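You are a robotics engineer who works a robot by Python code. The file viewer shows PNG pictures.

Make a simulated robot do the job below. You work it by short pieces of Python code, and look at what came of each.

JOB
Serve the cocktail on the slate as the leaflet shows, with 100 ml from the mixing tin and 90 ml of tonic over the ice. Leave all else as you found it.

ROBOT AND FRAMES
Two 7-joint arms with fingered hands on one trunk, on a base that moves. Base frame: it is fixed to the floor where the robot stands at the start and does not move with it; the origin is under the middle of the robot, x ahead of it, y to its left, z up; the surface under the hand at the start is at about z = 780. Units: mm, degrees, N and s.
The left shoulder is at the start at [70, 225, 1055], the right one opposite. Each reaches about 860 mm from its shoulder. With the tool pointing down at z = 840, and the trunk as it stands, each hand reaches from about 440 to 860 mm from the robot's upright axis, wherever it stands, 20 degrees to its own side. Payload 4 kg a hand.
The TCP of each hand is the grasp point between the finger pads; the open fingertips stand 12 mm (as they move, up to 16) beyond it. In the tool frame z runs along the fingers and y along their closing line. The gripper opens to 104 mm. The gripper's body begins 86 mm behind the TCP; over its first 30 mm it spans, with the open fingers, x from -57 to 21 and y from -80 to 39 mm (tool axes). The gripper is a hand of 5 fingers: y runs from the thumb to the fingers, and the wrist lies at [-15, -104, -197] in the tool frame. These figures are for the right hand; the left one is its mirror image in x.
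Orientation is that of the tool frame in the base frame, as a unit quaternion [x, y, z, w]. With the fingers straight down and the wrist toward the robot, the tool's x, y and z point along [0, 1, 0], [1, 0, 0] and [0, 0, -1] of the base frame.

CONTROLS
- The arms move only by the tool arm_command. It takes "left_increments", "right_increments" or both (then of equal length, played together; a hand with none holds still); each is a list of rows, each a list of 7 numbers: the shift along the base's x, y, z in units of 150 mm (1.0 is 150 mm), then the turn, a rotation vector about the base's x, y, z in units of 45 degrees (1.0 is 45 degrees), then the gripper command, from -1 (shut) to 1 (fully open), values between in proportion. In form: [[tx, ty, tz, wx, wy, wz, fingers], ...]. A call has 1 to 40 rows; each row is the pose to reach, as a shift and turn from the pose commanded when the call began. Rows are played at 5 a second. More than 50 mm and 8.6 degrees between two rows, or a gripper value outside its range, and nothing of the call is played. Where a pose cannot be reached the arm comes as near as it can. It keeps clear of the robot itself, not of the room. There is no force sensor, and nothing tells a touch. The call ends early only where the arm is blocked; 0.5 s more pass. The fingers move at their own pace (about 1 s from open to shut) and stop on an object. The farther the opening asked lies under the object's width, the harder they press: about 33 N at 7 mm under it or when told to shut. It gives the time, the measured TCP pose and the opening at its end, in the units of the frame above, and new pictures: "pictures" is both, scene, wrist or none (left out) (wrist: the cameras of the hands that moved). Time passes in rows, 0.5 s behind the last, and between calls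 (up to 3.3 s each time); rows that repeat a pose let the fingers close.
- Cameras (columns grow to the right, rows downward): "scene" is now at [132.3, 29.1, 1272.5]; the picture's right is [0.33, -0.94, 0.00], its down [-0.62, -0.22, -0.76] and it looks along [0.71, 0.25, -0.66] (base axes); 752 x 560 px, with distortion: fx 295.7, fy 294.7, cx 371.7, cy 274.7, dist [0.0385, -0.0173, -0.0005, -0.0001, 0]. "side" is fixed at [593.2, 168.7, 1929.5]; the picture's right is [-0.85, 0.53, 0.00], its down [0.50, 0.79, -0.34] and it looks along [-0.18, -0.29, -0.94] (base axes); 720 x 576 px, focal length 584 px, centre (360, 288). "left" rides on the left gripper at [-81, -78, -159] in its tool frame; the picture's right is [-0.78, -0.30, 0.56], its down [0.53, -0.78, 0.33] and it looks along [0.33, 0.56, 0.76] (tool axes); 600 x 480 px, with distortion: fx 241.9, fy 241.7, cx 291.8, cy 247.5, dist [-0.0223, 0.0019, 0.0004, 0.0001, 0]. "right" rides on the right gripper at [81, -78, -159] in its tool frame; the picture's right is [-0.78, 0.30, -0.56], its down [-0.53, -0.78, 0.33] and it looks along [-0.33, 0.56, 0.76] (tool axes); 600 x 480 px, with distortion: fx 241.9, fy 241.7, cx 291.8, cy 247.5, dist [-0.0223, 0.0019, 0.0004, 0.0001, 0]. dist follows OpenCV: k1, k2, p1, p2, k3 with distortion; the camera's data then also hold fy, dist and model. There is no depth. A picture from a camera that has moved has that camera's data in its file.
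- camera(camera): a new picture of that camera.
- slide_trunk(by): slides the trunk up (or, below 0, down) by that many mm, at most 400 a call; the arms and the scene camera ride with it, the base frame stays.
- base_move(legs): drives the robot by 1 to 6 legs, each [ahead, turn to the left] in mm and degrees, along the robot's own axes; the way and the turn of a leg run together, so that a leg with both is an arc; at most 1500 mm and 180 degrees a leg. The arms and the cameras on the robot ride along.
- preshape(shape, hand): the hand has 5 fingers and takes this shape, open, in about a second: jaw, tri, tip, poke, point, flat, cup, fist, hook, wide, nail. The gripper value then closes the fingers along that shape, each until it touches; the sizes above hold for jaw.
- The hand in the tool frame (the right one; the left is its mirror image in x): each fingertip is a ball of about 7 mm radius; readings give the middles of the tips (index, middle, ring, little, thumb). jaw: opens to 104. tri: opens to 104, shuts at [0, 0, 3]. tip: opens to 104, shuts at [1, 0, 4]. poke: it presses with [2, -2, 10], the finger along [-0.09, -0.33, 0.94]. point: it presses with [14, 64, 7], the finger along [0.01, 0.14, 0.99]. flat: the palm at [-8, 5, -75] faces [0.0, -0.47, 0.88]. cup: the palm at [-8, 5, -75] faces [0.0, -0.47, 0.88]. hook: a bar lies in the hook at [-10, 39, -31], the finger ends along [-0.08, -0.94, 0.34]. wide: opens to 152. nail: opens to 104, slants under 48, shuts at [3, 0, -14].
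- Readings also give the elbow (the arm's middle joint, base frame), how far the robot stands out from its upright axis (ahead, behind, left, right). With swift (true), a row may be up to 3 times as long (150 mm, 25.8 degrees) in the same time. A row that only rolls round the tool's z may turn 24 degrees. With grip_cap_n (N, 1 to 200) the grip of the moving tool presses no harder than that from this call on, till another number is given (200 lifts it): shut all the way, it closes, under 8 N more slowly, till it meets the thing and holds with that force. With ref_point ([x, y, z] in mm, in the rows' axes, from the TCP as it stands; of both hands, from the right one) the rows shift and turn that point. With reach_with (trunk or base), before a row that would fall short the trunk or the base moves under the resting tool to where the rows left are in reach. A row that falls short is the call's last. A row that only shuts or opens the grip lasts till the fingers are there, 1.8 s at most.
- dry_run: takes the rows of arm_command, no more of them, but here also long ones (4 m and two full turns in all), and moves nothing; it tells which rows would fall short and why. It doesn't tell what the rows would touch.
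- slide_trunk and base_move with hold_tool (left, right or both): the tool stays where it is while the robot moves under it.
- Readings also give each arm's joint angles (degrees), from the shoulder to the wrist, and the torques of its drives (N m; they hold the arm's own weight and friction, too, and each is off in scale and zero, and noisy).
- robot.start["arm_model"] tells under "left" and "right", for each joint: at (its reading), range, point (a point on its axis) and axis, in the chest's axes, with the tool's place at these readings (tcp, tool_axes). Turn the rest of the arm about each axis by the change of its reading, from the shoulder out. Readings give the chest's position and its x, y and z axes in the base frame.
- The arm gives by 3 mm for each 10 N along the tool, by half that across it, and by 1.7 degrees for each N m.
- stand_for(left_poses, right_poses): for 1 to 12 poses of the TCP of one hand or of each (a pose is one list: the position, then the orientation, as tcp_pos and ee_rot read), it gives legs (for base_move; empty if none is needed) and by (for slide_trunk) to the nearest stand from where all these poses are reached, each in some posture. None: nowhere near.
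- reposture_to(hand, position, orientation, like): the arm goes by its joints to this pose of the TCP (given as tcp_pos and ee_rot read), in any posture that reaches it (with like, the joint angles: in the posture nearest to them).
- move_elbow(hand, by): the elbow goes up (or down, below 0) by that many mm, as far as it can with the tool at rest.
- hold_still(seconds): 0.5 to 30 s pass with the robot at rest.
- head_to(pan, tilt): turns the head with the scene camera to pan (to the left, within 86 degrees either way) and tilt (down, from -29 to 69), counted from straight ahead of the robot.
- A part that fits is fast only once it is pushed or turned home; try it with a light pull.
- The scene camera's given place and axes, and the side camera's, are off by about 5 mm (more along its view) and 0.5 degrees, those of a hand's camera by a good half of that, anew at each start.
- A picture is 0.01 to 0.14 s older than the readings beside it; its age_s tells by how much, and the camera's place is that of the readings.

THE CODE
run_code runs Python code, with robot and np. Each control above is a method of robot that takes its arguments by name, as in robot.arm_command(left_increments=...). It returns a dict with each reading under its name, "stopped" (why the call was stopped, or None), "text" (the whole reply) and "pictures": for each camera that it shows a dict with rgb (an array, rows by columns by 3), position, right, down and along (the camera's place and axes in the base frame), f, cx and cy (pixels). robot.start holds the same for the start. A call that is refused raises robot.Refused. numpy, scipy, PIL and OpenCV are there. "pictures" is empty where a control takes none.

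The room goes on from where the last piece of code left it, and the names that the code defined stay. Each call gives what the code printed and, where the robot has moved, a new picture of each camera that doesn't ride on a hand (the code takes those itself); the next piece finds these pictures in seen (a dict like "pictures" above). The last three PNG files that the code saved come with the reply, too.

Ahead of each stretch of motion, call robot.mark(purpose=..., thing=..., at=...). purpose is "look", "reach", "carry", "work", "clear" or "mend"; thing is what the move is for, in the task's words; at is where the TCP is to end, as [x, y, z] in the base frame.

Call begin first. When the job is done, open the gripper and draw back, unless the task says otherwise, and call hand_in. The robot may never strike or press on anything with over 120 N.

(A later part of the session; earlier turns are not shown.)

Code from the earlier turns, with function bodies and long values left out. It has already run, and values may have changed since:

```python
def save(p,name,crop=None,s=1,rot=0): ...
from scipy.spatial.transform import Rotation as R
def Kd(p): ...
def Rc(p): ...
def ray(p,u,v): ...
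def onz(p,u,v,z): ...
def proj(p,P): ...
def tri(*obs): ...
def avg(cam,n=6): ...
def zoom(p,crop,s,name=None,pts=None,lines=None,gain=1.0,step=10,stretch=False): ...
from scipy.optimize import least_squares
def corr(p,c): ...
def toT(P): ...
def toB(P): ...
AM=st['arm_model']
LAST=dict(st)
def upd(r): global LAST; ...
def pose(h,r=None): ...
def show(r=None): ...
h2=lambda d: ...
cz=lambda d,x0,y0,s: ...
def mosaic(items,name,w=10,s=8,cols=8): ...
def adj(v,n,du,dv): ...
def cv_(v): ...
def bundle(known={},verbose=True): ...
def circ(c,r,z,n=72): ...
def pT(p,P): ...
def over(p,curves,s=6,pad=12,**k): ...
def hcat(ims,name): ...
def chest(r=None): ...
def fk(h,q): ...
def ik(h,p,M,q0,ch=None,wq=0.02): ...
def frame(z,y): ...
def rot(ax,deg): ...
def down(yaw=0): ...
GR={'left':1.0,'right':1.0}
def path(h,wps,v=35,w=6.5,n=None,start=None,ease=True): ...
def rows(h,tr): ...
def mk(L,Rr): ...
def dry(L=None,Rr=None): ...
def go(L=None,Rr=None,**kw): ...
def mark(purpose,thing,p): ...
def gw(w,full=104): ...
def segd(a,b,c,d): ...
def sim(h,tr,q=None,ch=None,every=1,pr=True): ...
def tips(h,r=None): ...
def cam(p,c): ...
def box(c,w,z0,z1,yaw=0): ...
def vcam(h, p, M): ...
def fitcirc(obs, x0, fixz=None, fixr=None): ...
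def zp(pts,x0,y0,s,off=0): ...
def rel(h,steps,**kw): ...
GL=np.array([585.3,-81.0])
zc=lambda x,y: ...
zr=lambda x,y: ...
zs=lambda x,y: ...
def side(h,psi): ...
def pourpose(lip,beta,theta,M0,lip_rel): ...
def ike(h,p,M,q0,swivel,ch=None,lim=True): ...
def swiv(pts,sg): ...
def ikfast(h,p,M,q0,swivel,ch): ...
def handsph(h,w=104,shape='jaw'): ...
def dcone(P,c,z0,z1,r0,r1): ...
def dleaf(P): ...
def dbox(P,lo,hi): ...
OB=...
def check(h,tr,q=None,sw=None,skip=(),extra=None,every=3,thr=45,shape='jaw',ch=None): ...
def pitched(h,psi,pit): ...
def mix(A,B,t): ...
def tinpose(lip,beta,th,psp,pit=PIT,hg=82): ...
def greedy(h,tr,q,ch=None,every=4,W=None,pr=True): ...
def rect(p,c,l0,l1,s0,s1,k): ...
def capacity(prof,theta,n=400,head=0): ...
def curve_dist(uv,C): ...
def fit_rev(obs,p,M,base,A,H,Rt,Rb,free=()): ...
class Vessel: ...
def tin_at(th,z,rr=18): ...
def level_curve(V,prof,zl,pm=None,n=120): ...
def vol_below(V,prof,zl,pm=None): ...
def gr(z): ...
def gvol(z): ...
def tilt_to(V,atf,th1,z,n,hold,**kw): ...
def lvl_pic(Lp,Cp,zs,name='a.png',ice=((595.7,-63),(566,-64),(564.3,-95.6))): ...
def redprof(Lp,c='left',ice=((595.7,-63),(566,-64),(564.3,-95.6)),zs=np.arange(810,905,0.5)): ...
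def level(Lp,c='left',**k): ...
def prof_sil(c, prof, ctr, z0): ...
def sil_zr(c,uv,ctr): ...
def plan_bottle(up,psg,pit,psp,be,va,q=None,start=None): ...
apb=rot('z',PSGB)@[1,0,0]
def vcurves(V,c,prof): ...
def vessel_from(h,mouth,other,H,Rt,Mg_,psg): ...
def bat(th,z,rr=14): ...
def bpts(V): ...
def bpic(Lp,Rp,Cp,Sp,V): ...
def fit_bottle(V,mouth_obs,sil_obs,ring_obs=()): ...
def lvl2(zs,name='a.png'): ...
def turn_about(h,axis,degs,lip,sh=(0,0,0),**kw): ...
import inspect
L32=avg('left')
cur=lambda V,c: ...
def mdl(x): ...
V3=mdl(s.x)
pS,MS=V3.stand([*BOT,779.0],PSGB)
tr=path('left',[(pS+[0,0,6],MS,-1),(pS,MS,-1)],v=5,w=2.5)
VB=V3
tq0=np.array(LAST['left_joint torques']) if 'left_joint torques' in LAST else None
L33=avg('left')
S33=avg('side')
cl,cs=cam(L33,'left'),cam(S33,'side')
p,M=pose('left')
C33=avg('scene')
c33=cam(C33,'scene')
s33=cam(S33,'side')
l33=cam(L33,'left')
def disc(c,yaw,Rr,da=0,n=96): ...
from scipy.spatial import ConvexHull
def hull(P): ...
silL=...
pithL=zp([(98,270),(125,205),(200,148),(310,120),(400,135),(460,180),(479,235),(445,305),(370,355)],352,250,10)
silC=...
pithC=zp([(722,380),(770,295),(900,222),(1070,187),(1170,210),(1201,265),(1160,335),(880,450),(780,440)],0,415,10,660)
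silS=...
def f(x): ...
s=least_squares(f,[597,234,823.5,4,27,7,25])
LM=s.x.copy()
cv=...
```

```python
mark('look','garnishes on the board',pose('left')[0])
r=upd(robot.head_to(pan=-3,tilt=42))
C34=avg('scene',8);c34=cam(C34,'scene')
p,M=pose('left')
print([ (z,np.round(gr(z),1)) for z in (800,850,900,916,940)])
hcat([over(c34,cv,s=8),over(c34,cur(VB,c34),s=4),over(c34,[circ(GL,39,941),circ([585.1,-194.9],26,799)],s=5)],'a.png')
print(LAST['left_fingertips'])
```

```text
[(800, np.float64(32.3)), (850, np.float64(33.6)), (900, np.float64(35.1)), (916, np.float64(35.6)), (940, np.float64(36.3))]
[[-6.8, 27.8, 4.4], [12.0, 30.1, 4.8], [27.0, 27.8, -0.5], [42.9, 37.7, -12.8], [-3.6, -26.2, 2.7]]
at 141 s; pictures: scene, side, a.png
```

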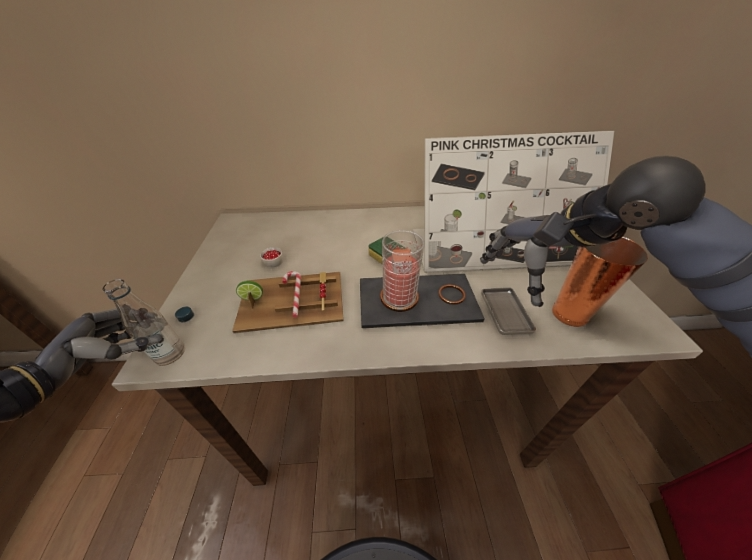

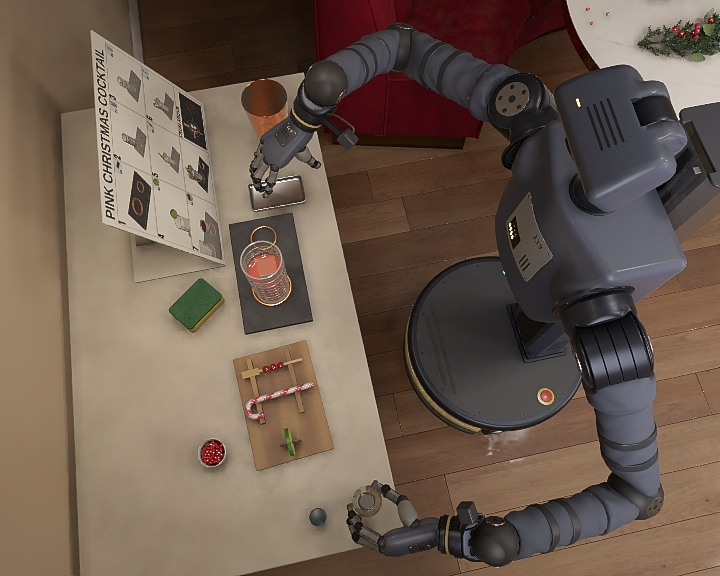

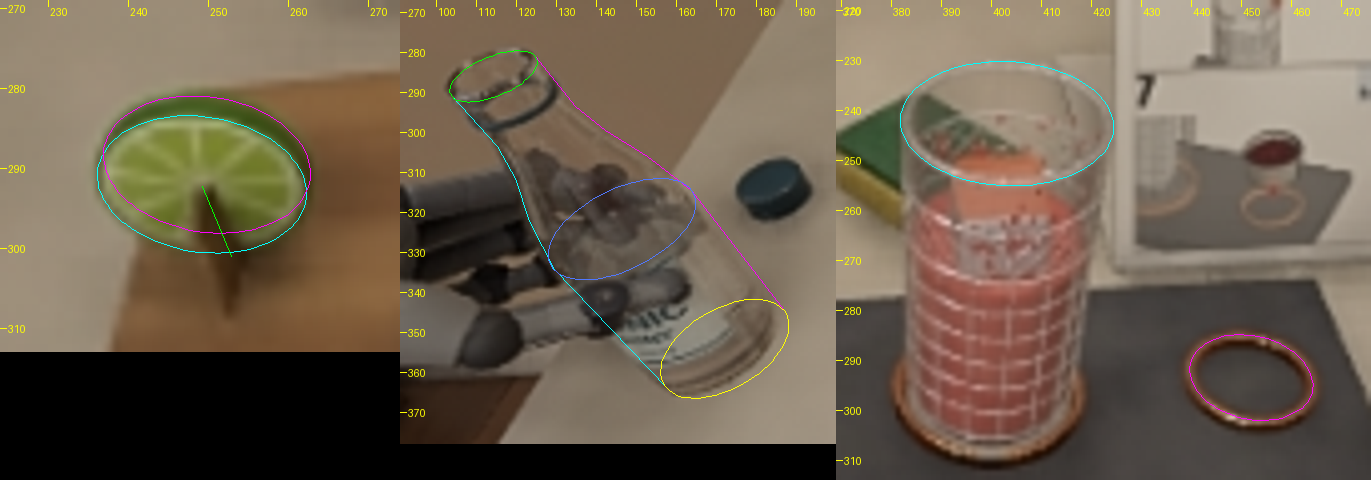

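```python
p,M=pose('left')
LC=LM[:3].copy();ML=down(4.4)
pre=[(p+[0,0,-1.2],M,-1),(p+[0,0,-1.2],M,0.0),(p+[0,0,-1.2],M,0.7)]
g0=GR['left'];GR['left']=0.7
wps=[(p+[0,0,-1.2]-apb*14+[0,0,25],M,1),(p-apb*22+[0,0,95],mix(M,ML,0.12),1),([505,335,1012],mix(M,ML,0.5),1),([570,262,990],mix(M,ML,0.92),1),([LC[0],LC[1],905],ML,1)]
tr=pre+path('left',wps,v=38,w=7,start=(p+[0,0,-1.2],M));GR['left']=g0
print(len(tr))
greedy('left',tr,LAST['left_joint angles']);check('left',tr,every=2,thr=50);dry(L=tr)
```

```text
18
0 [-19.  40.  31. 121.  75. -45.  44.] sw 48 mg 23 el [  4. 445. 810.]
4 [-20.  42.  36. 122.  78. -48.  45.] sw 48 mg 22 el [  4. 456. 821.]
8 [-11.  76.  36. 122.  83. -61.  58.] sw 64 mg 22 el [ 73. 548. 979.]
12 [-25. 123.  33. 112.  92. -48.  62.] sw 113 mg 24 el [ 166.  495. 1213.]
16 [-42. 143.  34. 104.  85. -42.  70.] sw 131 mg 4 el [ 264.  415. 1237.]
17 [-43. 144.  34. 104.  84. -42.  71.] sw 132 mg 3 el [ 269.  412. 1235.]
0 [481. 359. 852.] q [-19.  40.  31. 121.  75. -45.  44.] mg 23 e 0 el [  4. 445. 811.] {'bottle': -29, 'table': 34}
2 [481. 359. 852.] q [-19.  40.  31. 121.  75. -45.  44.] mg 23 e 0 el [  4. 445. 811.] {'bottle': 13, 'table': 38}
4 [474. 371. 879.] q [-20.  42.  36. 122.  78. -49.  45.] mg 22 e 0 el [  5. 455. 820.] {'bottle': 23}
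6 [470. 377. 953.] q [-14.  54.  41. 124.  79. -62.  52.] mg 20 e 0 el [ 41. 498. 864.] {'bottle': 34}
8 [487. 357. 999.] q [ 10.  64.  25. 122.  77. -76.  56.] mg 22 e 0 el [112. 525. 916.] {'bottle': 45}
10 [ 514.  325. 1011.] q [ 43.  62.  -5. 118.  70. -89.  54.] mg 26 e 0 el [190. 517. 949.] {}
12 [ 549.  285. 1002.] q [  62.   51.  -24.  112.   60. -100.   49.] mg 15 e 0 el [267. 477. 962.] {}
14 [581. 251. 970.] q [  65.   40.  -32.  105.   48. -105.   42.] mg 10 e 0 el [312. 431. 955.] {}
16 [595. 236. 912.] q [  59.   37.  -34.  104.   41. -102.   40.] mg 13 e 0 el [310. 414. 922.] {'bottle': 42}
17 [597. 235. 905.] q [  58.   37.  -34.  104.   40. -101.   39.] mg 14 e 0 el [309. 413. 918.] {'bottle': 39}
worst {'bottle': (-29, 0), 'table': (34, 0), 'lime': (51, 17)}
every row is in reach
left fingertips at the last pose, as now bent (base frame): [[666.0, -3.0, 901.0], [673.0, 15.0, 901.0], [675.0, 30.0, 905.0], [689.0, 43.0, 917.0], [615.0, 15.0, 902.0]]
at 141 s; pictures: scene, side
```

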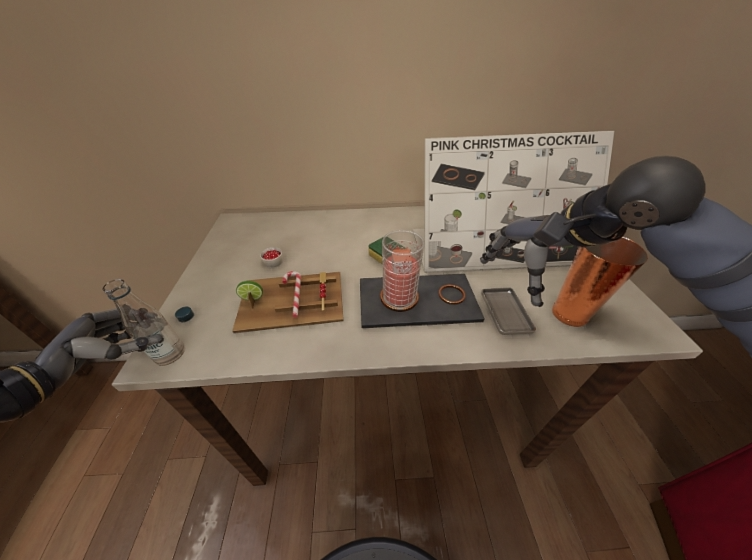

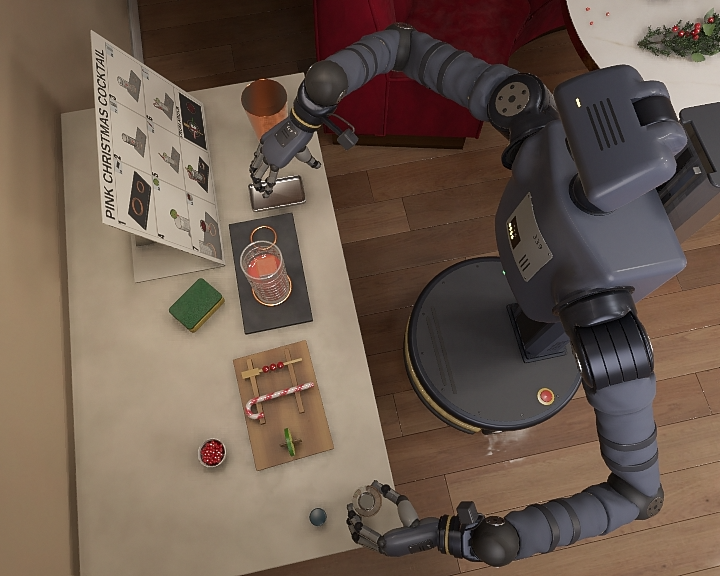

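```python
print(np.array(AM['left']['range']).round(0).tolist(),np.array(AM['right']['range']).round(0).tolist())
c0,C0_=chest()
def seq(h,start,q,legs,dz,pr=False):
    ch=(c0+[0,0,dz],C0_);cur_=start;out=[]
    for name,wps in legs:
        t=path(h,wps,start=cur_);q,mm=greedy(h,t,q,ch,pr=False);cur_=(t[-1][0],t[-1][1])
        out.append((name,q.round(0).astype(int).tolist(),round(mm)))
        if pr: print(out[-1])
    return q,out
HO=np.array([520,60,900.])
def legsL(yb=45):
    return [('lime',[([570,262,985],mix(M,ML,0.85),1),([597,234.5,905],ML,1),([597,234.5,840],ML,1)]),
 ('limeto',[([597,234.5,880],ML,1),([590,60,1000],down(2),1),([585,-118.7,1000],down(0),1),([585,-118.7,958],down(0),1)]),
 ('pick',[([585,-118.7,1000],down(0),1),([605,10,985],down(-40),1),([622,87,860],down(-60),1),([622,87,805],down(-60),1)]),
 ('pickto',[([622,87,860],down(-60),1),([610,20,975],down(-62),1),([599,-76,975],down(-65),1),([599,-76,946],down(-65),1)]),
 ('cane',[([599,-76,990],down(-65),1),([580,60,960],down(10),1),([560,147,870],down(94),1),([560,147,805],down(94),1)]),
 ('ho',[([560,147,860],down(94),1),(HO,side('left',-90),1)]),
 ('bowl',[(HO+[0,60,20],side('left',-90),1),([700,223,900],down(yb),1),([741,223,800],down(yb),1)]),
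 ('bowlto',[([741,223,860],down(yb),1),([480,0,1000],down(yb),1),([500,-200,900],down(yb),1),([585,-195,810],down(yb),1)])]
for dz in (100,150,200,250):
    print('dz',dz);seq('left',(p+[0,0,dz],M),LAST['left_joint angles'],legsL(),dz,pr=True)
```

```text
[[-66.0, 170.0], [-23.0, 147.0], [-147.0, 147.0], [2.0, 144.0], [-164.0, 164.0], [-115.0, 115.0], [-172.0, 172.0]] [[-66.0, 170.0], [-23.0, 147.0], [-147.0, 147.0], [2.0, 144.0], [-164.0, 164.0], [-115.0, 115.0], [-172.0, 172.0]]
dz 100
('lime', [43, 41, -44, 102, 31, -79, 45], 21)
('limeto', [69, -7, -61, 77, 24, -99, 62], 9)
('pick', [51, 23, -48, 74, 66, -66, -29], 14)
('pickto', [67, 6, -52, 74, 63, -77, -12], 29)
('cane', [48, 5, -46, 74, 5, -130, 122], -22)
('ho', [11, 33, -27, 102, 114, -24, 12], -21)
('bowl', [67, 13, -67, 44, 26, -76, 78], 22)
('bowlto', [71, -44, -76, 6, 24, -83, 102], -26)
dz 150
('lime', [36, 38, -42, 98, 26, -73, 44], 22)
('limeto', [61, -8, -60, 76, 17, -96, 60], 12)
('pick', [47, 21, -48, 69, 65, -62, -33], 14)
('pickto', [62, 6, -53, 73, 60, -73, -15], 29)
('cane', [42, 2, -42, 68, -3, -123, 120], -16)
('ho', [45, 49, -86, 94, 54, 27, 92], -15)
('bowl', [69, 11, -83, 34, 37, -66, 83], 32)
('bowlto', [66, -41, -93, 10, 36, -79, 107], -19)
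dz 200
('lime', [31, 35, -41, 93, 22, -67, 42], 22)
('limeto', [54, -9, -59, 74, 10, -91, 59], 14)
('pick', [45, 19, -48, 62, 65, -57, -39], 14)
('pickto', [57, 6, -54, 70, 58, -69, -18], 29)
('cane', [39, -1, -38, 61, -10, -115, 119], -10)
('ho', [40, 44, -84, 84, 46, 32, 97], -8)
('bowl', [66, -1, -79, 11, 35, -53, 77], 9)
('bowlto', [60, -41, -90, 6, 29, -73, 108], -22)
dz 250
('lime', [27, 31, -39, 86, 17, -61, 40], 22)
('limeto', [48, -10, -57, 71, 4, -85, 57], 13)
('pick', [43, 15, -48, 52, 67, -52, -48], 13)
('pickto', [53, 5, -54, 66, 56, -64, -22], 28)
('cane', [37, -5, -34, 51, -15, -105, 120], -2)
('ho', [36, 38, -83, 73, 39, 38, 101], 1)
('bowl', [62, -3, -79, 4, 33, -45, 79], 2)
('bowlto', [53, -39, -70, 8, 3, -69, 110], -90)
at 141 s; pictures: none, as the robot has not moved
```

```python
def scan(h,pp,MM,ch,q0,sws=(20,35,50,65,80,95)):
    o=[];q=np.array(q0,float)
    for sw in sws:
        q,e,pts,mg=ikfast(h,np.array(pp,float),MM,q,sw,ch)
        o.append(f"{sw}:[{','.join(str(int(x)) for x in q)}] m{int(mg.min())}"+(f' e{int(e)}' if e>2 else ''))
    print('   ',' '.join(o))
keys={'limeto':([585,-118.7,1000],down(0)),'pickto':([599,-76,960],down(-65)),'cane':([560,147,805],down(94)),'ho':(HO,side('left',-90)),'bowl45':([741,223,800],down(45)),'ring45':([585,-195,810],down(45)),'bowl0':([741,223,800],down(0)),'ring0':([585,-195,810],down(0))}
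for dz in (100,170):
    print('dz',dz)
    for k,(pp,MM) in keys.items():
        print(k);scan('left',pp,MM,(c0+[0,0,dz],C0_),[40,30,-40,90,40,-60,50] if k!='ho' else [20,30,-20,100,100,-20,20],sws=(35,55,75,95))
```

```text
dz 100
limeto
    35:[64,-15,-45,76,10,-105,49] m7 55:[74,-7,-60,76,28,-101,62] m13 75:[85,-3,-75,76,45,-93,72] m19 95:[97,-1,-90,76,60,-83,79] m21
pickto
    35:[62,0,-40,73,53,-85,-16] m23 55:[71,7,-57,73,68,-75,-9] m30 75:[81,12,-75,73,82,-63,-6] m35 95:[93,13,-94,73,98,-50,-6] m36
cane
    35:[46,4,-44,73,2,-129,120] m-14 55:[56,11,-62,73,27,-126,135] m-11 75:[67,15,-81,73,49,-118,147] m-3 95:[79,14,-100,73,68,-108,154] m6
ho
    35:[7,26,-18,101,102,-32,17] m42 55:[15,39,-36,101,130,-17,0] m33 75:[31,49,-61,101,202,-13,-61] m-38 95:[54,52,-92,101,247,-24,-96] m-83
bowl45
    35:[58,6,-36,43,0,-78,66] m29 55:[63,11,-56,43,17,-77,74] m34 75:[70,14,-76,43,33,-73,81] m37 95:[77,14,-96,43,50,-68,87] m37
ring45
    35:[71,-38,-123,5,72,-89,105] m-15 e110 55:[70,-42,-177,5,126,-85,102] m-30 e101 75:[70,-46,-445,-4,394,-83,100] m-298 e103 95:[73,-42,-792,4,741,-84,104] m-645 e46
bowl0
    35:[52,15,-31,54,24,-62,16] m38 55:[58,22,-51,54,37,-58,25] m45 75:[67,26,-72,54,49,-51,34] m49 95:[77,27,-95,54,62,-43,41] m50
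ring0
    35:[53,-22,-58,51,2,-79,60] m0 55:[61,-19,-73,51,18,-77,69] m3 75:[70,-18,-88,51,34,-73,77] m4 95:[79,-19,-103,51,49,-67,84] m3
dz 170
limeto
    35:[57,-12,-50,76,8,-99,52] m10 55:[67,-6,-64,76,25,-95,64] m16 75:[79,-2,-79,76,40,-88,75] m20 95:[91,-1,-95,76,55,-79,83] m21
pickto
    35:[56,1,-42,72,51,-78,-19] m24 55:[64,8,-59,72,65,-68,-12] m31 75:[75,12,-78,72,79,-57,-8] m35 95:[87,12,-97,72,94,-45,-7] m35
cane
    35:[43,3,-46,65,1,-119,124] m-4 55:[52,9,-64,65,24,-117,136] m-2 75:[62,12,-83,65,45,-110,146] m4 95:[73,11,-102,65,63,-101,153] m13
ho
    35:[6,23,-21,90,118,-33,-4] m45 55:[14,35,-39,90,150,-23,-25] m13 75:[28,44,-63,90,200,-22,-64] m-36 95:[47,47,-91,90,236,-31,-89] m-72
bowl45
    35:[58,2,-37,28,-2,-65,70] m25 55:[61,5,-57,28,14,-64,75] m26 75:[66,7,-77,28,32,-62,80] m26 95:[71,7,-97,28,49,-59,85] m26
ring45
    35:[50,-45,-103,-6,37,-80,94] m-22 e169 55:[72,-44,-225,16,173,-73,111] m-78 e117 75:[57,-32,-443,24,380,-91,107] m-296 e67 95:[60,-41,-463,6,403,-81,103] m-316 e87
bowl0
    35:[50,12,-31,44,23,-51,14] m35 55:[55,18,-52,44,36,-47,23] m41 75:[62,21,-73,44,49,-42,31] m42 95:[70,22,-94,44,62,-36,38] m42
ring0
    35:[50,-24,-60,40,0,-68,63] m-1 55:[56,-22,-76,40,15,-67,71] m0 75:[64,-21,-92,40,31,-64,78] m1 95:[71,-22,-109,40,47,-60,84] m0
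at 141 s; pictures: none, as the robot has not moved
```

```python
def chs(dz=0,th=0,fw=0,ll=0): return (c0+[fw,ll,dz],rot('z',th)@C0_)
qR=LAST['right_joint angles']
for dz,th,fw in ((150,0,0),(150,15,0),(150,0,80)):
    ch=chs(dz,th,fw);print('== dz,th,fw',dz,th,fw)
    print('cane');scan('left',[560,147,805],down(94),ch,[50,10,-60,70,30,-110,130],sws=(45,65,85))
    print('cane pitched15');scan('left',[560,147,805],rot('y',-15)@down(94),ch,[50,10,-60,70,30,-110,130],sws=(45,65,85))
    for ps in(-90,-115):
        print('hoL',ps);scan('left',[520,40,880],side('left',ps),ch,[20,30,-20,100,100,-20,20],sws=(25,45,65))
        print('hoR',180+ps);scan('right',[520,40,980],down(180+ps),ch,qR,sws=(45,65,85))
    print('hang');scan('right',[585,-43,950],down(0),ch,qR,sws=(45,65,85))
```

```text
== dz,th,fw 150 0 0
cane
    45:[48,7,-54,68,13,-121,129] m-6 65:[58,12,-73,68,36,-116,141] m-1 85:[69,13,-92,68,55,-108,150] m6
cane pitched15
Traceback (most recent call last):
  File "code94", line 6, in <module>
    print('cane pitched15');scan('left',[560,147,805],rot('y',-15)@down(94),ch,[50,10,-60,70,30,-110,130],sws=(45,65,85))
                                                      ~~~^^^^^^^^^
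  File "code13", line 23, in rot
    ax=np.array({'a':[1,0,0],'l':[0,1,0],'z':[0,0,1]}[ax] if isinstance(ax,str) else ax,float);return R.from_rotvec(ax/np.linalg.norm(ax)*np.radians(deg)).as_matrix()
                ~~~~~~~~~~~~~~~~~~~~~~~~~~~~~~~~~~~~~^^^^
KeyError: 'y'
at 141 s; pictures: none, as the robot has not moved
```

```python
for dz,th,fw in ((150,0,0),(150,15,0),(150,0,80)):
    ch=chs(dz,th,fw);print('== dz,th,fw',dz,th,fw)
    print('cane');scan('left',[560,147,805],down(94),ch,[50,10,-60,70,30,-110,130],sws=(45,65,85))
    print('cane pitched15');scan('left',[560,147,805],rot('l',-15)@down(94),ch,[50,10,-60,70,30,-110,130],sws=(45,65,85))
    for ps in(-90,-115):
        print('hoL',ps);scan('left',[520,40,880],side('left',ps),ch,[20,30,-20,100,100,-20,20],sws=(25,45,65))
        print('hoR',180+ps);scan('right',[520,40,980],down(180+ps),ch,qR,sws=(45,65,85))
    print('hang');scan('right',[585,-43,950],down(0),ch,qR,sws=(45,65,85))
```

```text
== dz,th,fw 150 0 0
cane
    45:[48,7,-54,68,13,-121,129] m-6 65:[58,12,-73,68,36,-116,141] m-1 85:[69,13,-92,68,55,-108,150] m6
cane pitched15
    45:[42,11,-56,81,5,-118,139] m-3 65:[54,16,-75,81,27,-114,153] m0 85:[67,18,-94,81,46,-106,165] m6
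hoL -90
    25:[4,17,-16,90,107,-37,0] m40 45:[11,29,-33,90,133,-24,-14] m30 65:[22,39,-54,90,182,-18,-51] m-18
hoR 90
    45:[58,12,-47,86,-105,87,-211] m-39 65:[70,19,-65,86,-92,73,-209] m-37 85:[84,22,-85,86,-77,58,-210] m-38
hoL -115
    25:[21,15,-16,68,111,-68,-4] m38 45:[26,24,-35,68,130,-58,-11] m33 65:[35,32,-56,68,153,-51,-22] m10
hoR 65
    45:[55,14,-48,97,-122,84,-183] m-11 65:[68,22,-65,97,-110,70,-176] m-4 85:[83,25,-85,97,-100,55,-171] m0
hang
    45:[51,14,-49,99,-158,97,-129] m5 65:[65,22,-67,99,-145,90,-115] m18 85:[80,25,-87,99,-134,79,-103] m29
== dz,th,fw 150 15 0
cane
    45:[55,-14,-62,43,12,-110,124] m4 65:[62,-11,-79,43,33,-107,131] m7 85:[70,-11,-96,43,53,-102,137] m11
cane pitched15
    45:[49,-6,-65,62,5,-109,135] m5 65:[59,-3,-81,62,26,-106,146] m8 85:[69,-3,-98,62,45,-100,155] m14
hoL -90
    25:[19,10,-34,77,111,-37,-3] m33 45:[27,19,-52,77,138,-27,-17] m25 65:[39,24,-73,77,180,-22,-46] m-16
hoR 90
    45:[49,30,-35,102,-105,89,-204] m-32 65:[62,40,-56,102,-94,73,-201] m-29 85:[81,45,-83,102,-82,57,-202] m-30
hoL -115
    25:[36,2,-32,48,114,-71,-11] m25 45:[41,8,-51,48,134,-64,-16] m29 65:[48,12,-71,48,156,-59,-24] m7
hoR 65
    45:[45,30,-35,112,-122,88,-177] m-5 65:[59,42,-56,112,-113,73,-169] m2 85:[81,47,-83,112,-105,56,-162] m9
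hang
    45:[41,30,-36,113,-158,103,-126] m5 65:[55,41,-56,113,-146,95,-111] m17 85:[77,47,-83,113,-135,84,-97] m28
== dz,th,fw 150 0 80
cane
    45:[40,14,-57,89,17,-131,138] m-16 65:[53,19,-75,89,41,-124,154] m-9 85:[68,20,-95,89,60,-113,165] m1
cane pitched15
    45:[35,17,-60,99,7,-127,146] m-12 65:[50,22,-78,99,30,-122,164] m-7 85:[66,22,-98,99,48,-112,178] m-6
hoL -90
    25:[-9,18,-13,103,105,-35,0] m40 45:[-3,32,-29,103,131,-21,-16] m32 65:[9,44,-50,103,190,-15,-66] m-26
hoR 90
    45:[52,15,-48,106,-108,88,-199] m-27 65:[66,24,-65,106,-97,72,-195] m-23 85:[83,28,-86,106,-86,56,-194] m-22
hoL -115
    25:[6,17,-12,87,108,-66,0] m40 45:[11,29,-29,87,126,-53,-7] m37 65:[22,39,-50,87,149,-44,-21] m14
hoR 65
    45:[50,16,-49,115,-125,89,-171] m0 65:[65,25,-66,115,-116,74,-162] m9 85:[83,29,-86,115,-109,58,-155] m16
hang
    45:[46,17,-51,115,-160,107,-122] m3 65:[62,25,-69,115,-147,99,-106] m15 85:[80,28,-88,115,-136,88,-92] m26
at 141 s; pictures: none, as the robot has not moved
```

```python
import time
ch=chs(150)
ang=lambda A,B: np.degrees(R.from_matrix(A@B.T).magnitude())
# cane frame K=[tipdir, n, up] columns; right hand: z=-up,y=n
def MRof(up,n): return frame(-up,n)
qRp,_,_,_=ikfast('right',pose('right')[0]+[0,0,150],pose('right')[1],qR,60,ch)
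qRh,_,_,mgh=ikfast('right',[585,-43,960],down(0),qR,70,ch);print(qRh,mgh.min())
res=[];t0=time.time()
Qs=R.random(700,random_state=1).as_matrix()
for sgn,yaw,q0 in((-1,-86,[50,20,-55,70,70,-50,-60]),):
    Mp=down(yaw);qp,e,_,mg=ikfast('left',[560,147,805],Mp,q0,60,ch);print('pickup',qp.round(0),mg.min(),e)
    for Q in Qs:
        up=Q@[1,0,0];n=Q@[0,0,1];MLh=Q@Mp;MRh=MRof(up,n)
        aL=ang(MLh,Mp);aR=ang(MRh,down(0))
        if aL>135 or aR>135: continue
        mid=np.array([500,30,1030.]);pL=mid-up*52;pR=mid+up*52
        trL=path('left',[(pL,MLh,1)],start=(np.array([560,147,860.]),Mp),v=120,w=30,ease=False);q=qp;mL=99
        for pp,MM,_ in trL: q,e,pts,mg=ikfast('left',pp,MM,q,55,ch);mL=min(mL,mg.min()-e)
        qL_=q;wL=pts[5]
        trR=path('right',[(pR,MRh,1)],start=(np.array([585,-43,1050.]),down(0)),v=120,w=30,ease=False);q=qRh;mR=99
        for pp,MM,_ in trR: q,e,pts,mg=ikfast('right',pp,MM,q,65,ch);mR=min(mR,mg.min()-e)
        res.append((min(mL,mR),mL,mR,aL,aR,up,n,qL_,q,wL,pts[5]))
print(time.time()-t0,len(res))
res.sort(key=lambda r_:-(min(r_[0],15)-0.1*(r_[3]+r_[4])))
for r_ in res[:10]: print(np.round(r_[1:5]),'up',r_[5].round(2).tolist(),'n',r_[6].round(2).tolist(),r_[7].round(0),r_[8].round(0),r_[9].round(0),r_[10].round(0))
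```

```text
[  70.    23.6  -71.9   99.4 -141.6   88.7 -112.3] 22.42364699718172
pickup [ 47.  33. -52.  74.  86. -71. -62.] 44.25521208247933 0.009154162806548719
4.123553276062012 169
[  2.  -4. 131. 129.] up [0.27, -0.88, 0.4] n [-0.59, -0.48, -0.65] [  41.   15.  -89.  107.  -59. -108.  -69.] [ 77.  21. -63.  68. -64. 109. -21.] [292. -19. 952.] [ 617. -137. 1208.]
[ -9.  -4.  98. 128.] up [0.58, -0.57, -0.58] n [0.61, 0.78, -0.14] [ 38.  30. -48.  75. 173. -76. -53.] [  48.   20.  -66.   52.   -7.   76. -176.] [539. 237. 943.] [ 573. -188.  888.]
[ -7. -12. 124.  76.] up [-0.24, -0.4, 0.88] n [0.26, 0.85, 0.46] [  67.   15.  -55.   48.  120. -122. -174.] [  63.   41.  -57.  119. -104.   48. -184.] [ 660.  180. 1092.] [ 427. -164. 1204.]
[-16.  -5. 119.  76.] up [0.79, -0.23, 0.56] n [0.45, 0.85, -0.28] [  50.    7.  -59.   32.  180. -128. -129.] [  79.   13.  -65.   51.  -62.   91. -177.] [597. 157. 868.] [ 656. -124. 1189.]
[-12. -14. 122. 109.] up [0.46, -0.59, 0.66] n [-0.32, -0.8, -0.5] [  45.   -0.  -88.   90.  -52. -127.  -51.] [ 85.   3. -65.  49. -82. 129. -36.] [ 330. -105.  961.] [ 636.  -34. 1255.]
[ 22. -12. 119. 135.] up [-0.13, -0.5, 0.86] n [-0.65, -0.61, -0.45] [ 38.  17. -88. 105. -65. -93. -26.] [ 83.  12. -62.  83. -83. 119.  23.] [299.  -4. 929.] [ 525.  -22. 1294.]
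[-17.   1. 108. 119.] up [0.44, -0.76, -0.48] n [0.74, 0.61, -0.28] [ 44.  21. -53.  57. 181. -95. -51.] [  42.   32.  -60.   76.  -14.   52. -171.] [574. 208. 909.] [ 523. -219.  926.]
[ -3. -21. 118.  80.] up [0.4, 0.02, 0.92] n [0.2, 0.97, -0.11] [  52.   14.  -55.   43.  156. -118. -165.] [  82.   14.  -63.   70.  -76.   89. -193.] [616. 197. 926.] [ 592.  -69. 1264.]
[-20.  -2. 103. 114.] up [0.83, -0.48, -0.29] n [0.43, 0.87, -0.22] [ 34.  28. -50.  75. 183. -79. -83.] [  63.    9.  -66.   28.  -26.   97. -174.] [511. 218. 901.] [ 656. -182.  967.]
[-23. -23. 128.  62.] up [0.48, 0.14, 0.87] n [0.54, -0.83, -0.16] [  64.  -35.  -72.   15.  -14. -136.    1.] [  88.  -19.  -65.   43. -135.  138.  -90.] [ 513. -197. 1009.] [ 552.  144. 1270.]
at 141 s; pictures: none, as the robot has not moved
```

```python
Qs=R.random(5000,random_state=2).as_matrix()
qRalt,e,_,mg=ikfast('right',[585,-43,960],down(0),[70,24,-72,99,38,-89,68],70,ch);print(qRalt,mg.min())
def search(yaw,q0,qRh,maxa=120,N=5000,mid=np.array([500,30,1030.]),swL=55,swR=65):
    Mp=down(yaw);qp,e,_,mg=ikfast('left',[560,147,805],Mp,q0,80,ch);res=[]
    for Q in Qs[:N]:
        up=Q@[1,0,0];n=Q@[0,0,1];MLh=Q@Mp;MRh=MRof(up,n)
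        aL=ang(MLh,Mp);aR=ang(MRh,down(0))
        if aL>maxa or aR>maxa: continue
        pL=mid-up*52;pR=mid+up*52
        trL=path('left',[(pL,MLh,1)],start=(np.array([560,147,860.]),Mp),v=120,w=30,ease=False);q=qp
        for pp,MM,_ in trL: q,e,pts,mg=ikfast('left',pp,MM,q,swL,ch)
        mL=mg.min()-e;qL_=q;wL=pts[5]
        trR=path('right',[(pR,MRh,1)],start=(np.array([585,-43,1050.]),down(0)),v=120,w=30,ease=False);q=qRh;mR=99
        for pp,MM,_ in trR: q,e,pts,mg=ikfast('right',pp,MM,q,swR,ch);mR=min(mR,mg.min()-e)
        res.append((min(mL,mR),mL,mR,aL,aR,up,n,qL_,q,wL,pts[5]))
    res.sort(key=lambda r_:-(min(r_[0],15)-0.1*(r_[3]+r_[4])))
    for r_ in res[:6]: print(np.round(r_[1:5]),'up',r_[5].round(2).tolist(),'n',r_[6].round(2).tolist(),r_[7].round(0),r_[8].round(0),r_[9].round(0),r_[10].round(0))
    return res
t0=time.time()
print('present branch');rs1=search(94,[60,12,-80,68,45,-110,145],qRh)
print('other branch');rs2=search(94,[60,12,-80,68,45,-110,145],qRalt,N=2500);print(time.time()-t0)
```

```text
[ 70.   23.6 -72.   99.4  38.4 -88.7  67.7] 26.339761802885448
present branch
[ 15.  16. 120.  66.] up [0.52, -0.67, 0.53] n [0.81, 0.59, -0.06] [  55.   28.  -49.   71.  116. -100.   62.] [  64.   36.  -59.   90.  -68.   57. -156.] [ 599.  234. 1076.] [ 549. -204. 1156.]
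[ 12.  22. 119.  64.] up [0.15, -0.8, 0.58] n [0.86, 0.4, 0.33] [  63.   26.  -51.   72.  101. -102.   48.] [  51.   46.  -53.  112.  -92.   33. -150.] [ 608.  203. 1139.] [ 455. -218. 1129.]
[  6.   6. 113.  72.] up [0.26, -0.87, 0.43] n [0.88, 0.4, 0.27] [  65.   24.  -52.   70.  101. -109.   58.] [  48.   45.  -53.  105.  -69.   31. -166.] [ 615.  192. 1148.] [ 479. -232. 1096.]
[  7.   9. 109. 120.] up [0.71, -0.53, -0.46] n [0.42, 0.85, -0.32] [  56.   28.  -49.   72.  134. -108.  128.] [  57.   15.  -66.   41.  -21.   88. -163.] [ 600.  233. 1081.] [ 625. -191.  937.]
[ 26.   1. 113.  78.] up [0.74, -0.53, 0.42] n [0.63, 0.76, -0.15] [ 48.  34. -45.  84. 117. -89.  79.] [  69.   26.  -63.   67.  -54.   74. -171.] [ 556.  251. 1070.] [ 621. -187. 1137.]
[ 17.   0. 112.  69.] up [0.3, -0.77, 0.56] n [0.79, 0.53, 0.31] [ 59.  30. -49.  80. 101. -98.  59.] [  55.   43.  -55.  102.  -69.   39. -172.] [ 582.  217. 1138.] [ 499. -223. 1126.]
other branch
[34. 31. 96. 85.] up [0.5, -0.61, 0.62] n [0.48, 0.79, 0.39] [ 47.  40. -42. 105.  88. -80.  83.] [ 65.  32. -60.  79. 133. -62. -25.] [ 488.  232. 1143.] [ 586. -206. 1132.]
[20. 18. 91. 90.] up [0.4, -0.8, 0.45] n [0.55, 0.6, 0.58] [ 57.  35. -46. 101.  84. -95.  82.] [ 55.  37. -58.  84. 146. -52. -39.] [ 506.  198. 1189.] [ 555. -232. 1071.]
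[31. 32. 94. 88.] up [0.44, -0.56, 0.7] n [0.33, 0.83, 0.45] [ 42.  42. -39. 113.  78. -73.  86.] [ 67.  31. -61.  79. 132. -64. -33.] [ 451.  230. 1135.] [ 587. -197. 1149.]
[ 20.  15.  72. 110.] up [0.69, -0.49, 0.54] n [0.11, 0.8, 0.59] [ 48.  39. -44. 124.  63. -89. 119.] [ 72.  13. -65.  42. 149. -94. -53.] [ 404.  181. 1177.] [ 671. -170. 1094.]
[ 34.  33. 101.  83.] up [0.17, -0.75, 0.64] n [0.44, 0.64, 0.63] [ 50.  39. -43. 106.  79. -81.  68.] [ 55.  42. -55.  99. 129. -41. -35.] [ 484.  219. 1163.] [ 510. -226. 1117.]
[26. 16. 89. 94.] up [0.28, -0.8, 0.53] n [0.35, 0.6, 0.72] [ 53.  38. -44. 113.  70. -89.  82.] [ 55.  38. -57.  87. 148. -52. -55.] [ 457.  193. 1188.] [ 548. -232. 1079.]
18.35804772377014
at 141 s; pictures: none, as the robot has not moved
```

```python
p,M=pose('left')
pe=p+[0,0,-1.2]-apb*10+[0,0,6]
pre=[(p+[0,0,-1.2],M,-1),(p+[0,0,-1.2],M,0.1),(p+[0,0,-1.2],M,0.8),(p+[0,0,1]-apb*4,M,1),(pe,M,1)]
P,r_=handsph('left',104)
print([int((OB['bottle'](P@M.T+pe+[0,0,z])-r_).min()) for z in range(0,151,10)])
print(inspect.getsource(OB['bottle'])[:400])
dry(L=pre)
```

```text
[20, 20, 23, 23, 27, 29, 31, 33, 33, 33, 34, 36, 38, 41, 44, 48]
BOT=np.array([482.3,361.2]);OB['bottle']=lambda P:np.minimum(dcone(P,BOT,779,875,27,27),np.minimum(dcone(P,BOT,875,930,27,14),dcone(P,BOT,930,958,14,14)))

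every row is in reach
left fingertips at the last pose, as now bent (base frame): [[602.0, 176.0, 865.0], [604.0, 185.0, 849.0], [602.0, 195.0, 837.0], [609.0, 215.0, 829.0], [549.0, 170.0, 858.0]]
at 141 s; pictures: scene, side
```

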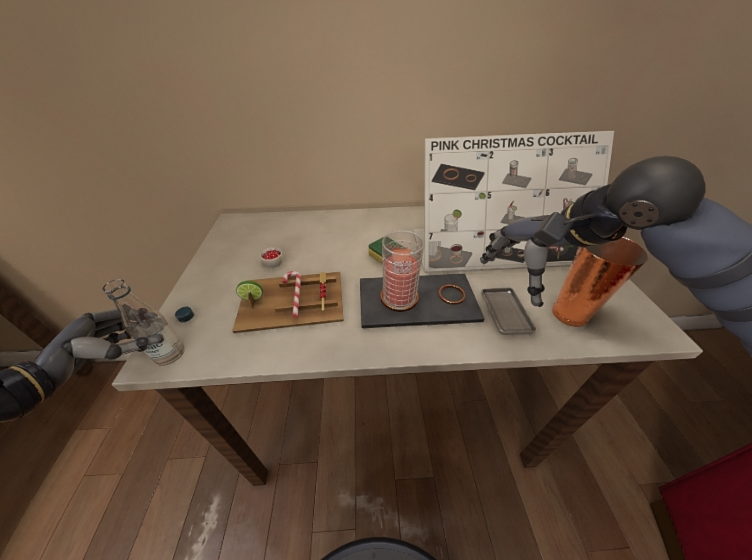

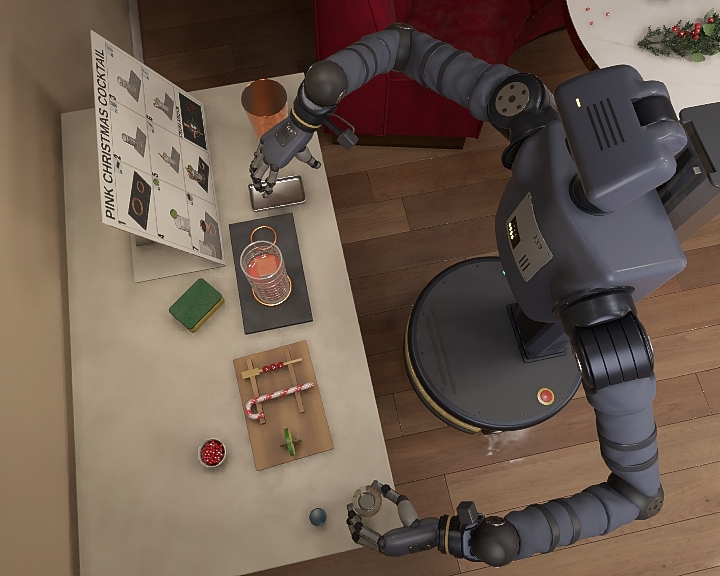

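```python
R34=avg('right',8);r34=cam(R34,'right')
mark('clear','tonic bottle',pe+[0,0,150])
go(L=pre)
L35=avg('left',3);save(L35,'a.png');save(R34,'b.png')
```

```text
left err [0.4 0.1 0.3] [ 0.1 -0.   0. ]
t 143.9 base [0.8, -0.6, -20.3] chest [0.1, 0.1, 1048.3]
left [476.2 367.3 858.3] z [0.47, -0.75, -0.46] y [0.87, 0.49, 0.09] w 98.2 jaw q [-20.3, 40.6, 33.0, 120.7, 77.0, -46.2, 42.6] el [ -0.5 451.2 818. ]
right [ 505.1 -256.4  915.1] z [0.0, 0.0, -1.0] y [0.94, 0.34, 0.0] w 99.1 jaw q [52.9, 57.5, -30.9, 119.7, -112.9, 88.8, -154.1] el [ 228.9 -496.9  951.9]
at 144 s; pictures: scene, side, a.png, b.png
```

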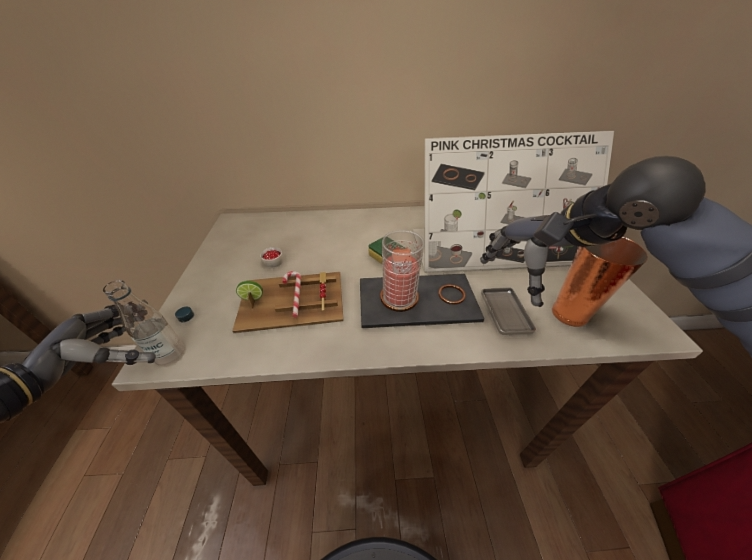

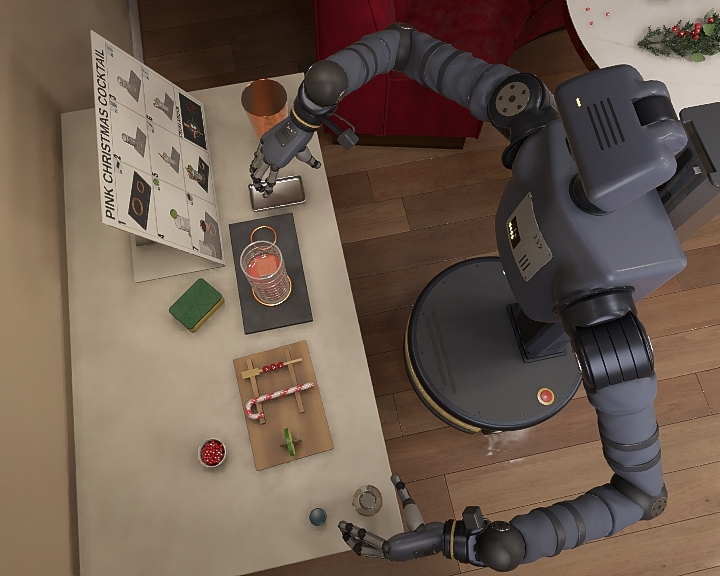

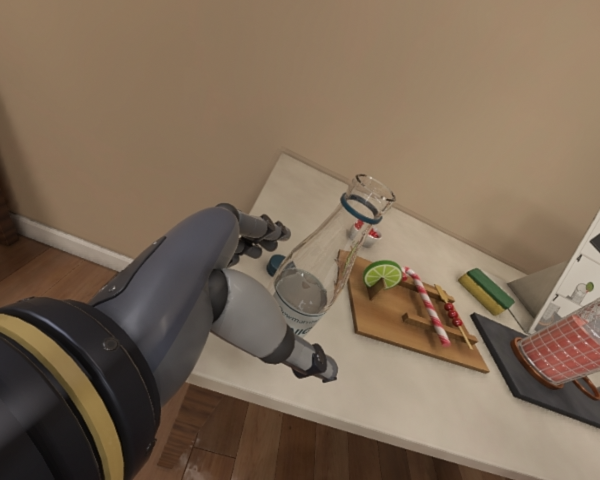

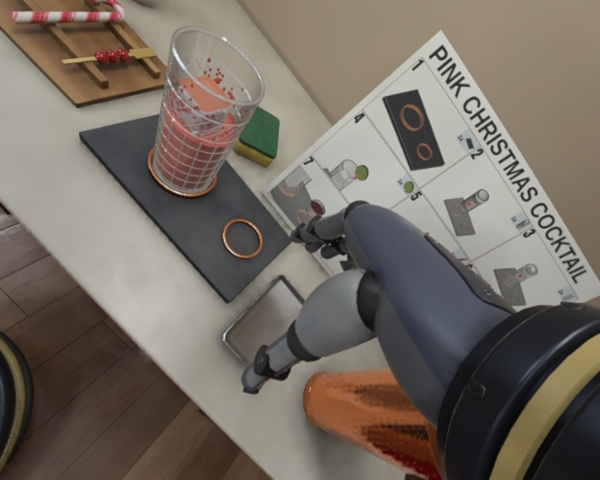

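```python
r=upd(robot.slide_trunk(by=150));show()
p,M=pose('left')
tr=path('left',[([545,290,1000],mix(M,ML,0.65),1),([LC[0],LC[1],900],ML,1)],v=38,w=7)
print(len(tr));greedy('left',tr,LAST['left_joint angles']);check('left',tr,every=3,thr=50);dry(L=tr)
```

```text
t 146.3 base [0.8, -0.6, -20.3] chest [-0.2, -0.2, 1198.9]
left [ 476.3  367.4 1007.2] z [0.47, -0.75, -0.46] y [0.87, 0.49, 0.09] w 98.2 jaw q [-20.5, 40.7, 32.9, 120.6, 76.9, -45.9, 42.7] el [  1.7 449.  965. ]
right [ 505.8 -256.2 1064.5] z [-0.0, 0.0, -1.0] y [0.94, 0.34, -0.0] w 99.1 jaw q [52.6, 57.2, -30.5, 119.8, -113.1, 89.2, -154.2] el [ 230.1 -495.8 1096.7]
12
0 [-20.  42.  32. 121.  76. -46.  43.] sw 49 mg 23 el [  3. 452. 968.]
4 [ -0.  59.   9. 122.  59. -57.  55.] sw 60 mg 22 el [  89.  510. 1033.]
8 [ 37.  48. -30. 112.  41. -80.  48.] sw 55 mg 32 el [ 222.  463. 1027.]
11 [ 41.  39. -40. 102.  31. -81.  43.] sw 54 mg 34 el [ 255.  424. 1011.]
0 [ 478.  365. 1007.] q [-20.  41.  32. 121.  76. -47.  43.] mg 23 e 0 el [  4. 450. 967.] {'bottle': 48}
3 [ 505.  335. 1006.] q [ -5.  48.  20. 122.  62. -60.  48.] mg 22 e 0 el [ 68. 476. 984.] {}
6 [ 542.  293. 1000.] q [ 22.  50.  -7. 119.  49. -77.  48.] mg 25 e 0 el [ 168.  475. 1007.] {}
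9 [586. 246. 927.] q [ 36.  39. -30. 107.  32. -84.  41.] mg 31 e 0 el [239. 425. 998.] {}
11 [597. 235. 900.] q [ 38.  36. -35. 102.  28. -83.  39.] mg 32 e 0 el [251. 409. 993.] {'lime': 47}
worst {'bottle': (48, 0), 'lime': (47, 11)}
every row is in reach
left fingertips at the last pose, as now bent (base frame): [[696.0, -10.0, 898.0], [700.0, 6.0, 897.0], [705.0, 22.0, 901.0], [705.0, 37.0, 919.0], [584.0, 28.0, 900.0]]
at 146 s; pictures: scene, side
```

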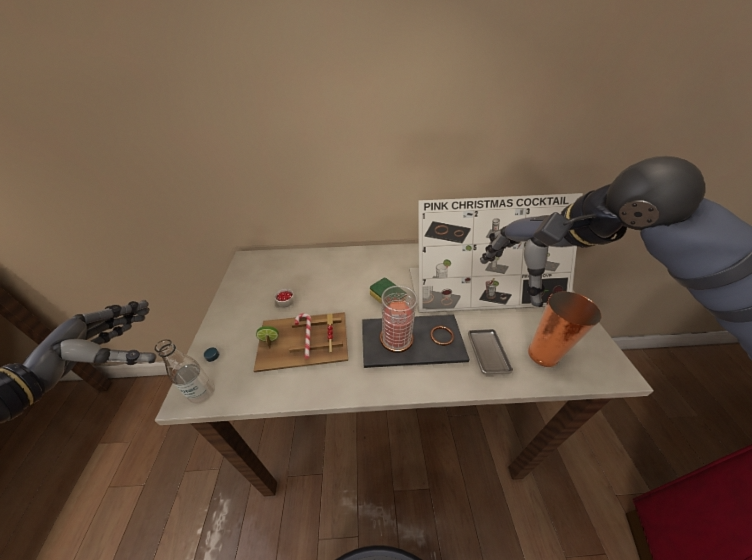

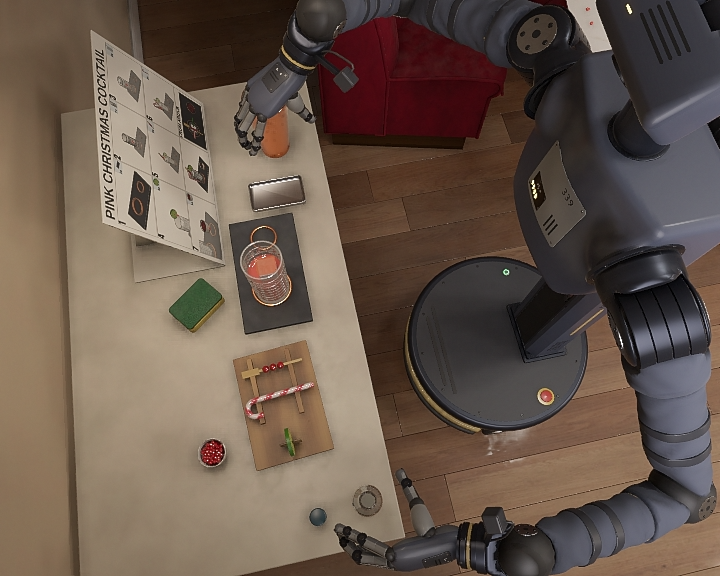

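```python
mark('reach','lime wheel',[LC[0],LC[1],LC[2]+17])
upd(robot.preshape(shape='tip',hand='left'));GR['left']=1
print(LAST['left_fingertips'])
p,M=pose('left')
tr=path('left',[([545,290,1000],mix(M,ML,0.65),0.2),([LC[0],LC[1],872],ML,gw(30))],v=38,w=7)
go(L=tr)
print(LAST['left_fingertips'],tips('left'))
L36=avg('left');l36=cam(L36,'left');save(L36,'a.png')
over(l36,cv+[circ(tips('left')[0][:2],7,tips('left')[0][2]),circ(tips('left')[4][:2],7,tips('left')[4][2])],s=8,pad=25).save('b.png')
```

```text
[[-1.2, 56.6, 3.5], [8.6, -3.8, -41.9], [25.2, -8.2, -50.4], [36.1, -9.5, -57.4], [0.5, -59.8, 1.7]]
left err [ 0.9 -1.8  1.5] [ 0.3  0.2 -0. ]
t 150.5 base [0.8, -0.6, -20.3] chest [-0.4, -0.2, 1198.9]
left [597.5 232.8 873.5] z [-0.0, 0.0, -1.0] y [1.0, 0.08, -0.0] w 29.5 tip q [39.0, 38.4, -40.9, 100.2, 28.4, -78.4, 43.1] el [ 248.9  420.  1000.3]
right [ 505.7 -256.3 1065. ] z [0.0, 0.0, -1.0] y [0.94, 0.34, 0.0] w 99.1 jaw q [52.6, 57.1, -30.4, 119.7, -113.0, 89.2, -154.2] el [ 230.1 -495.8 1096.7]
[[-0.2, 20.5, 4.1], [8.8, -3.6, -47.7], [25.3, -7.5, -54.4], [35.7, -9.0, -61.9], [0.1, -22.4, 3.3]] [[618.  234.2 869.3]
 [593.5 241.  921.3]
 [588.3 257.2 928.1]
 [586.1 267.4 935.6]
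 [575.2 231.2 870.3]]
at 150 s; pictures: scene, side, a.png, b.png
```

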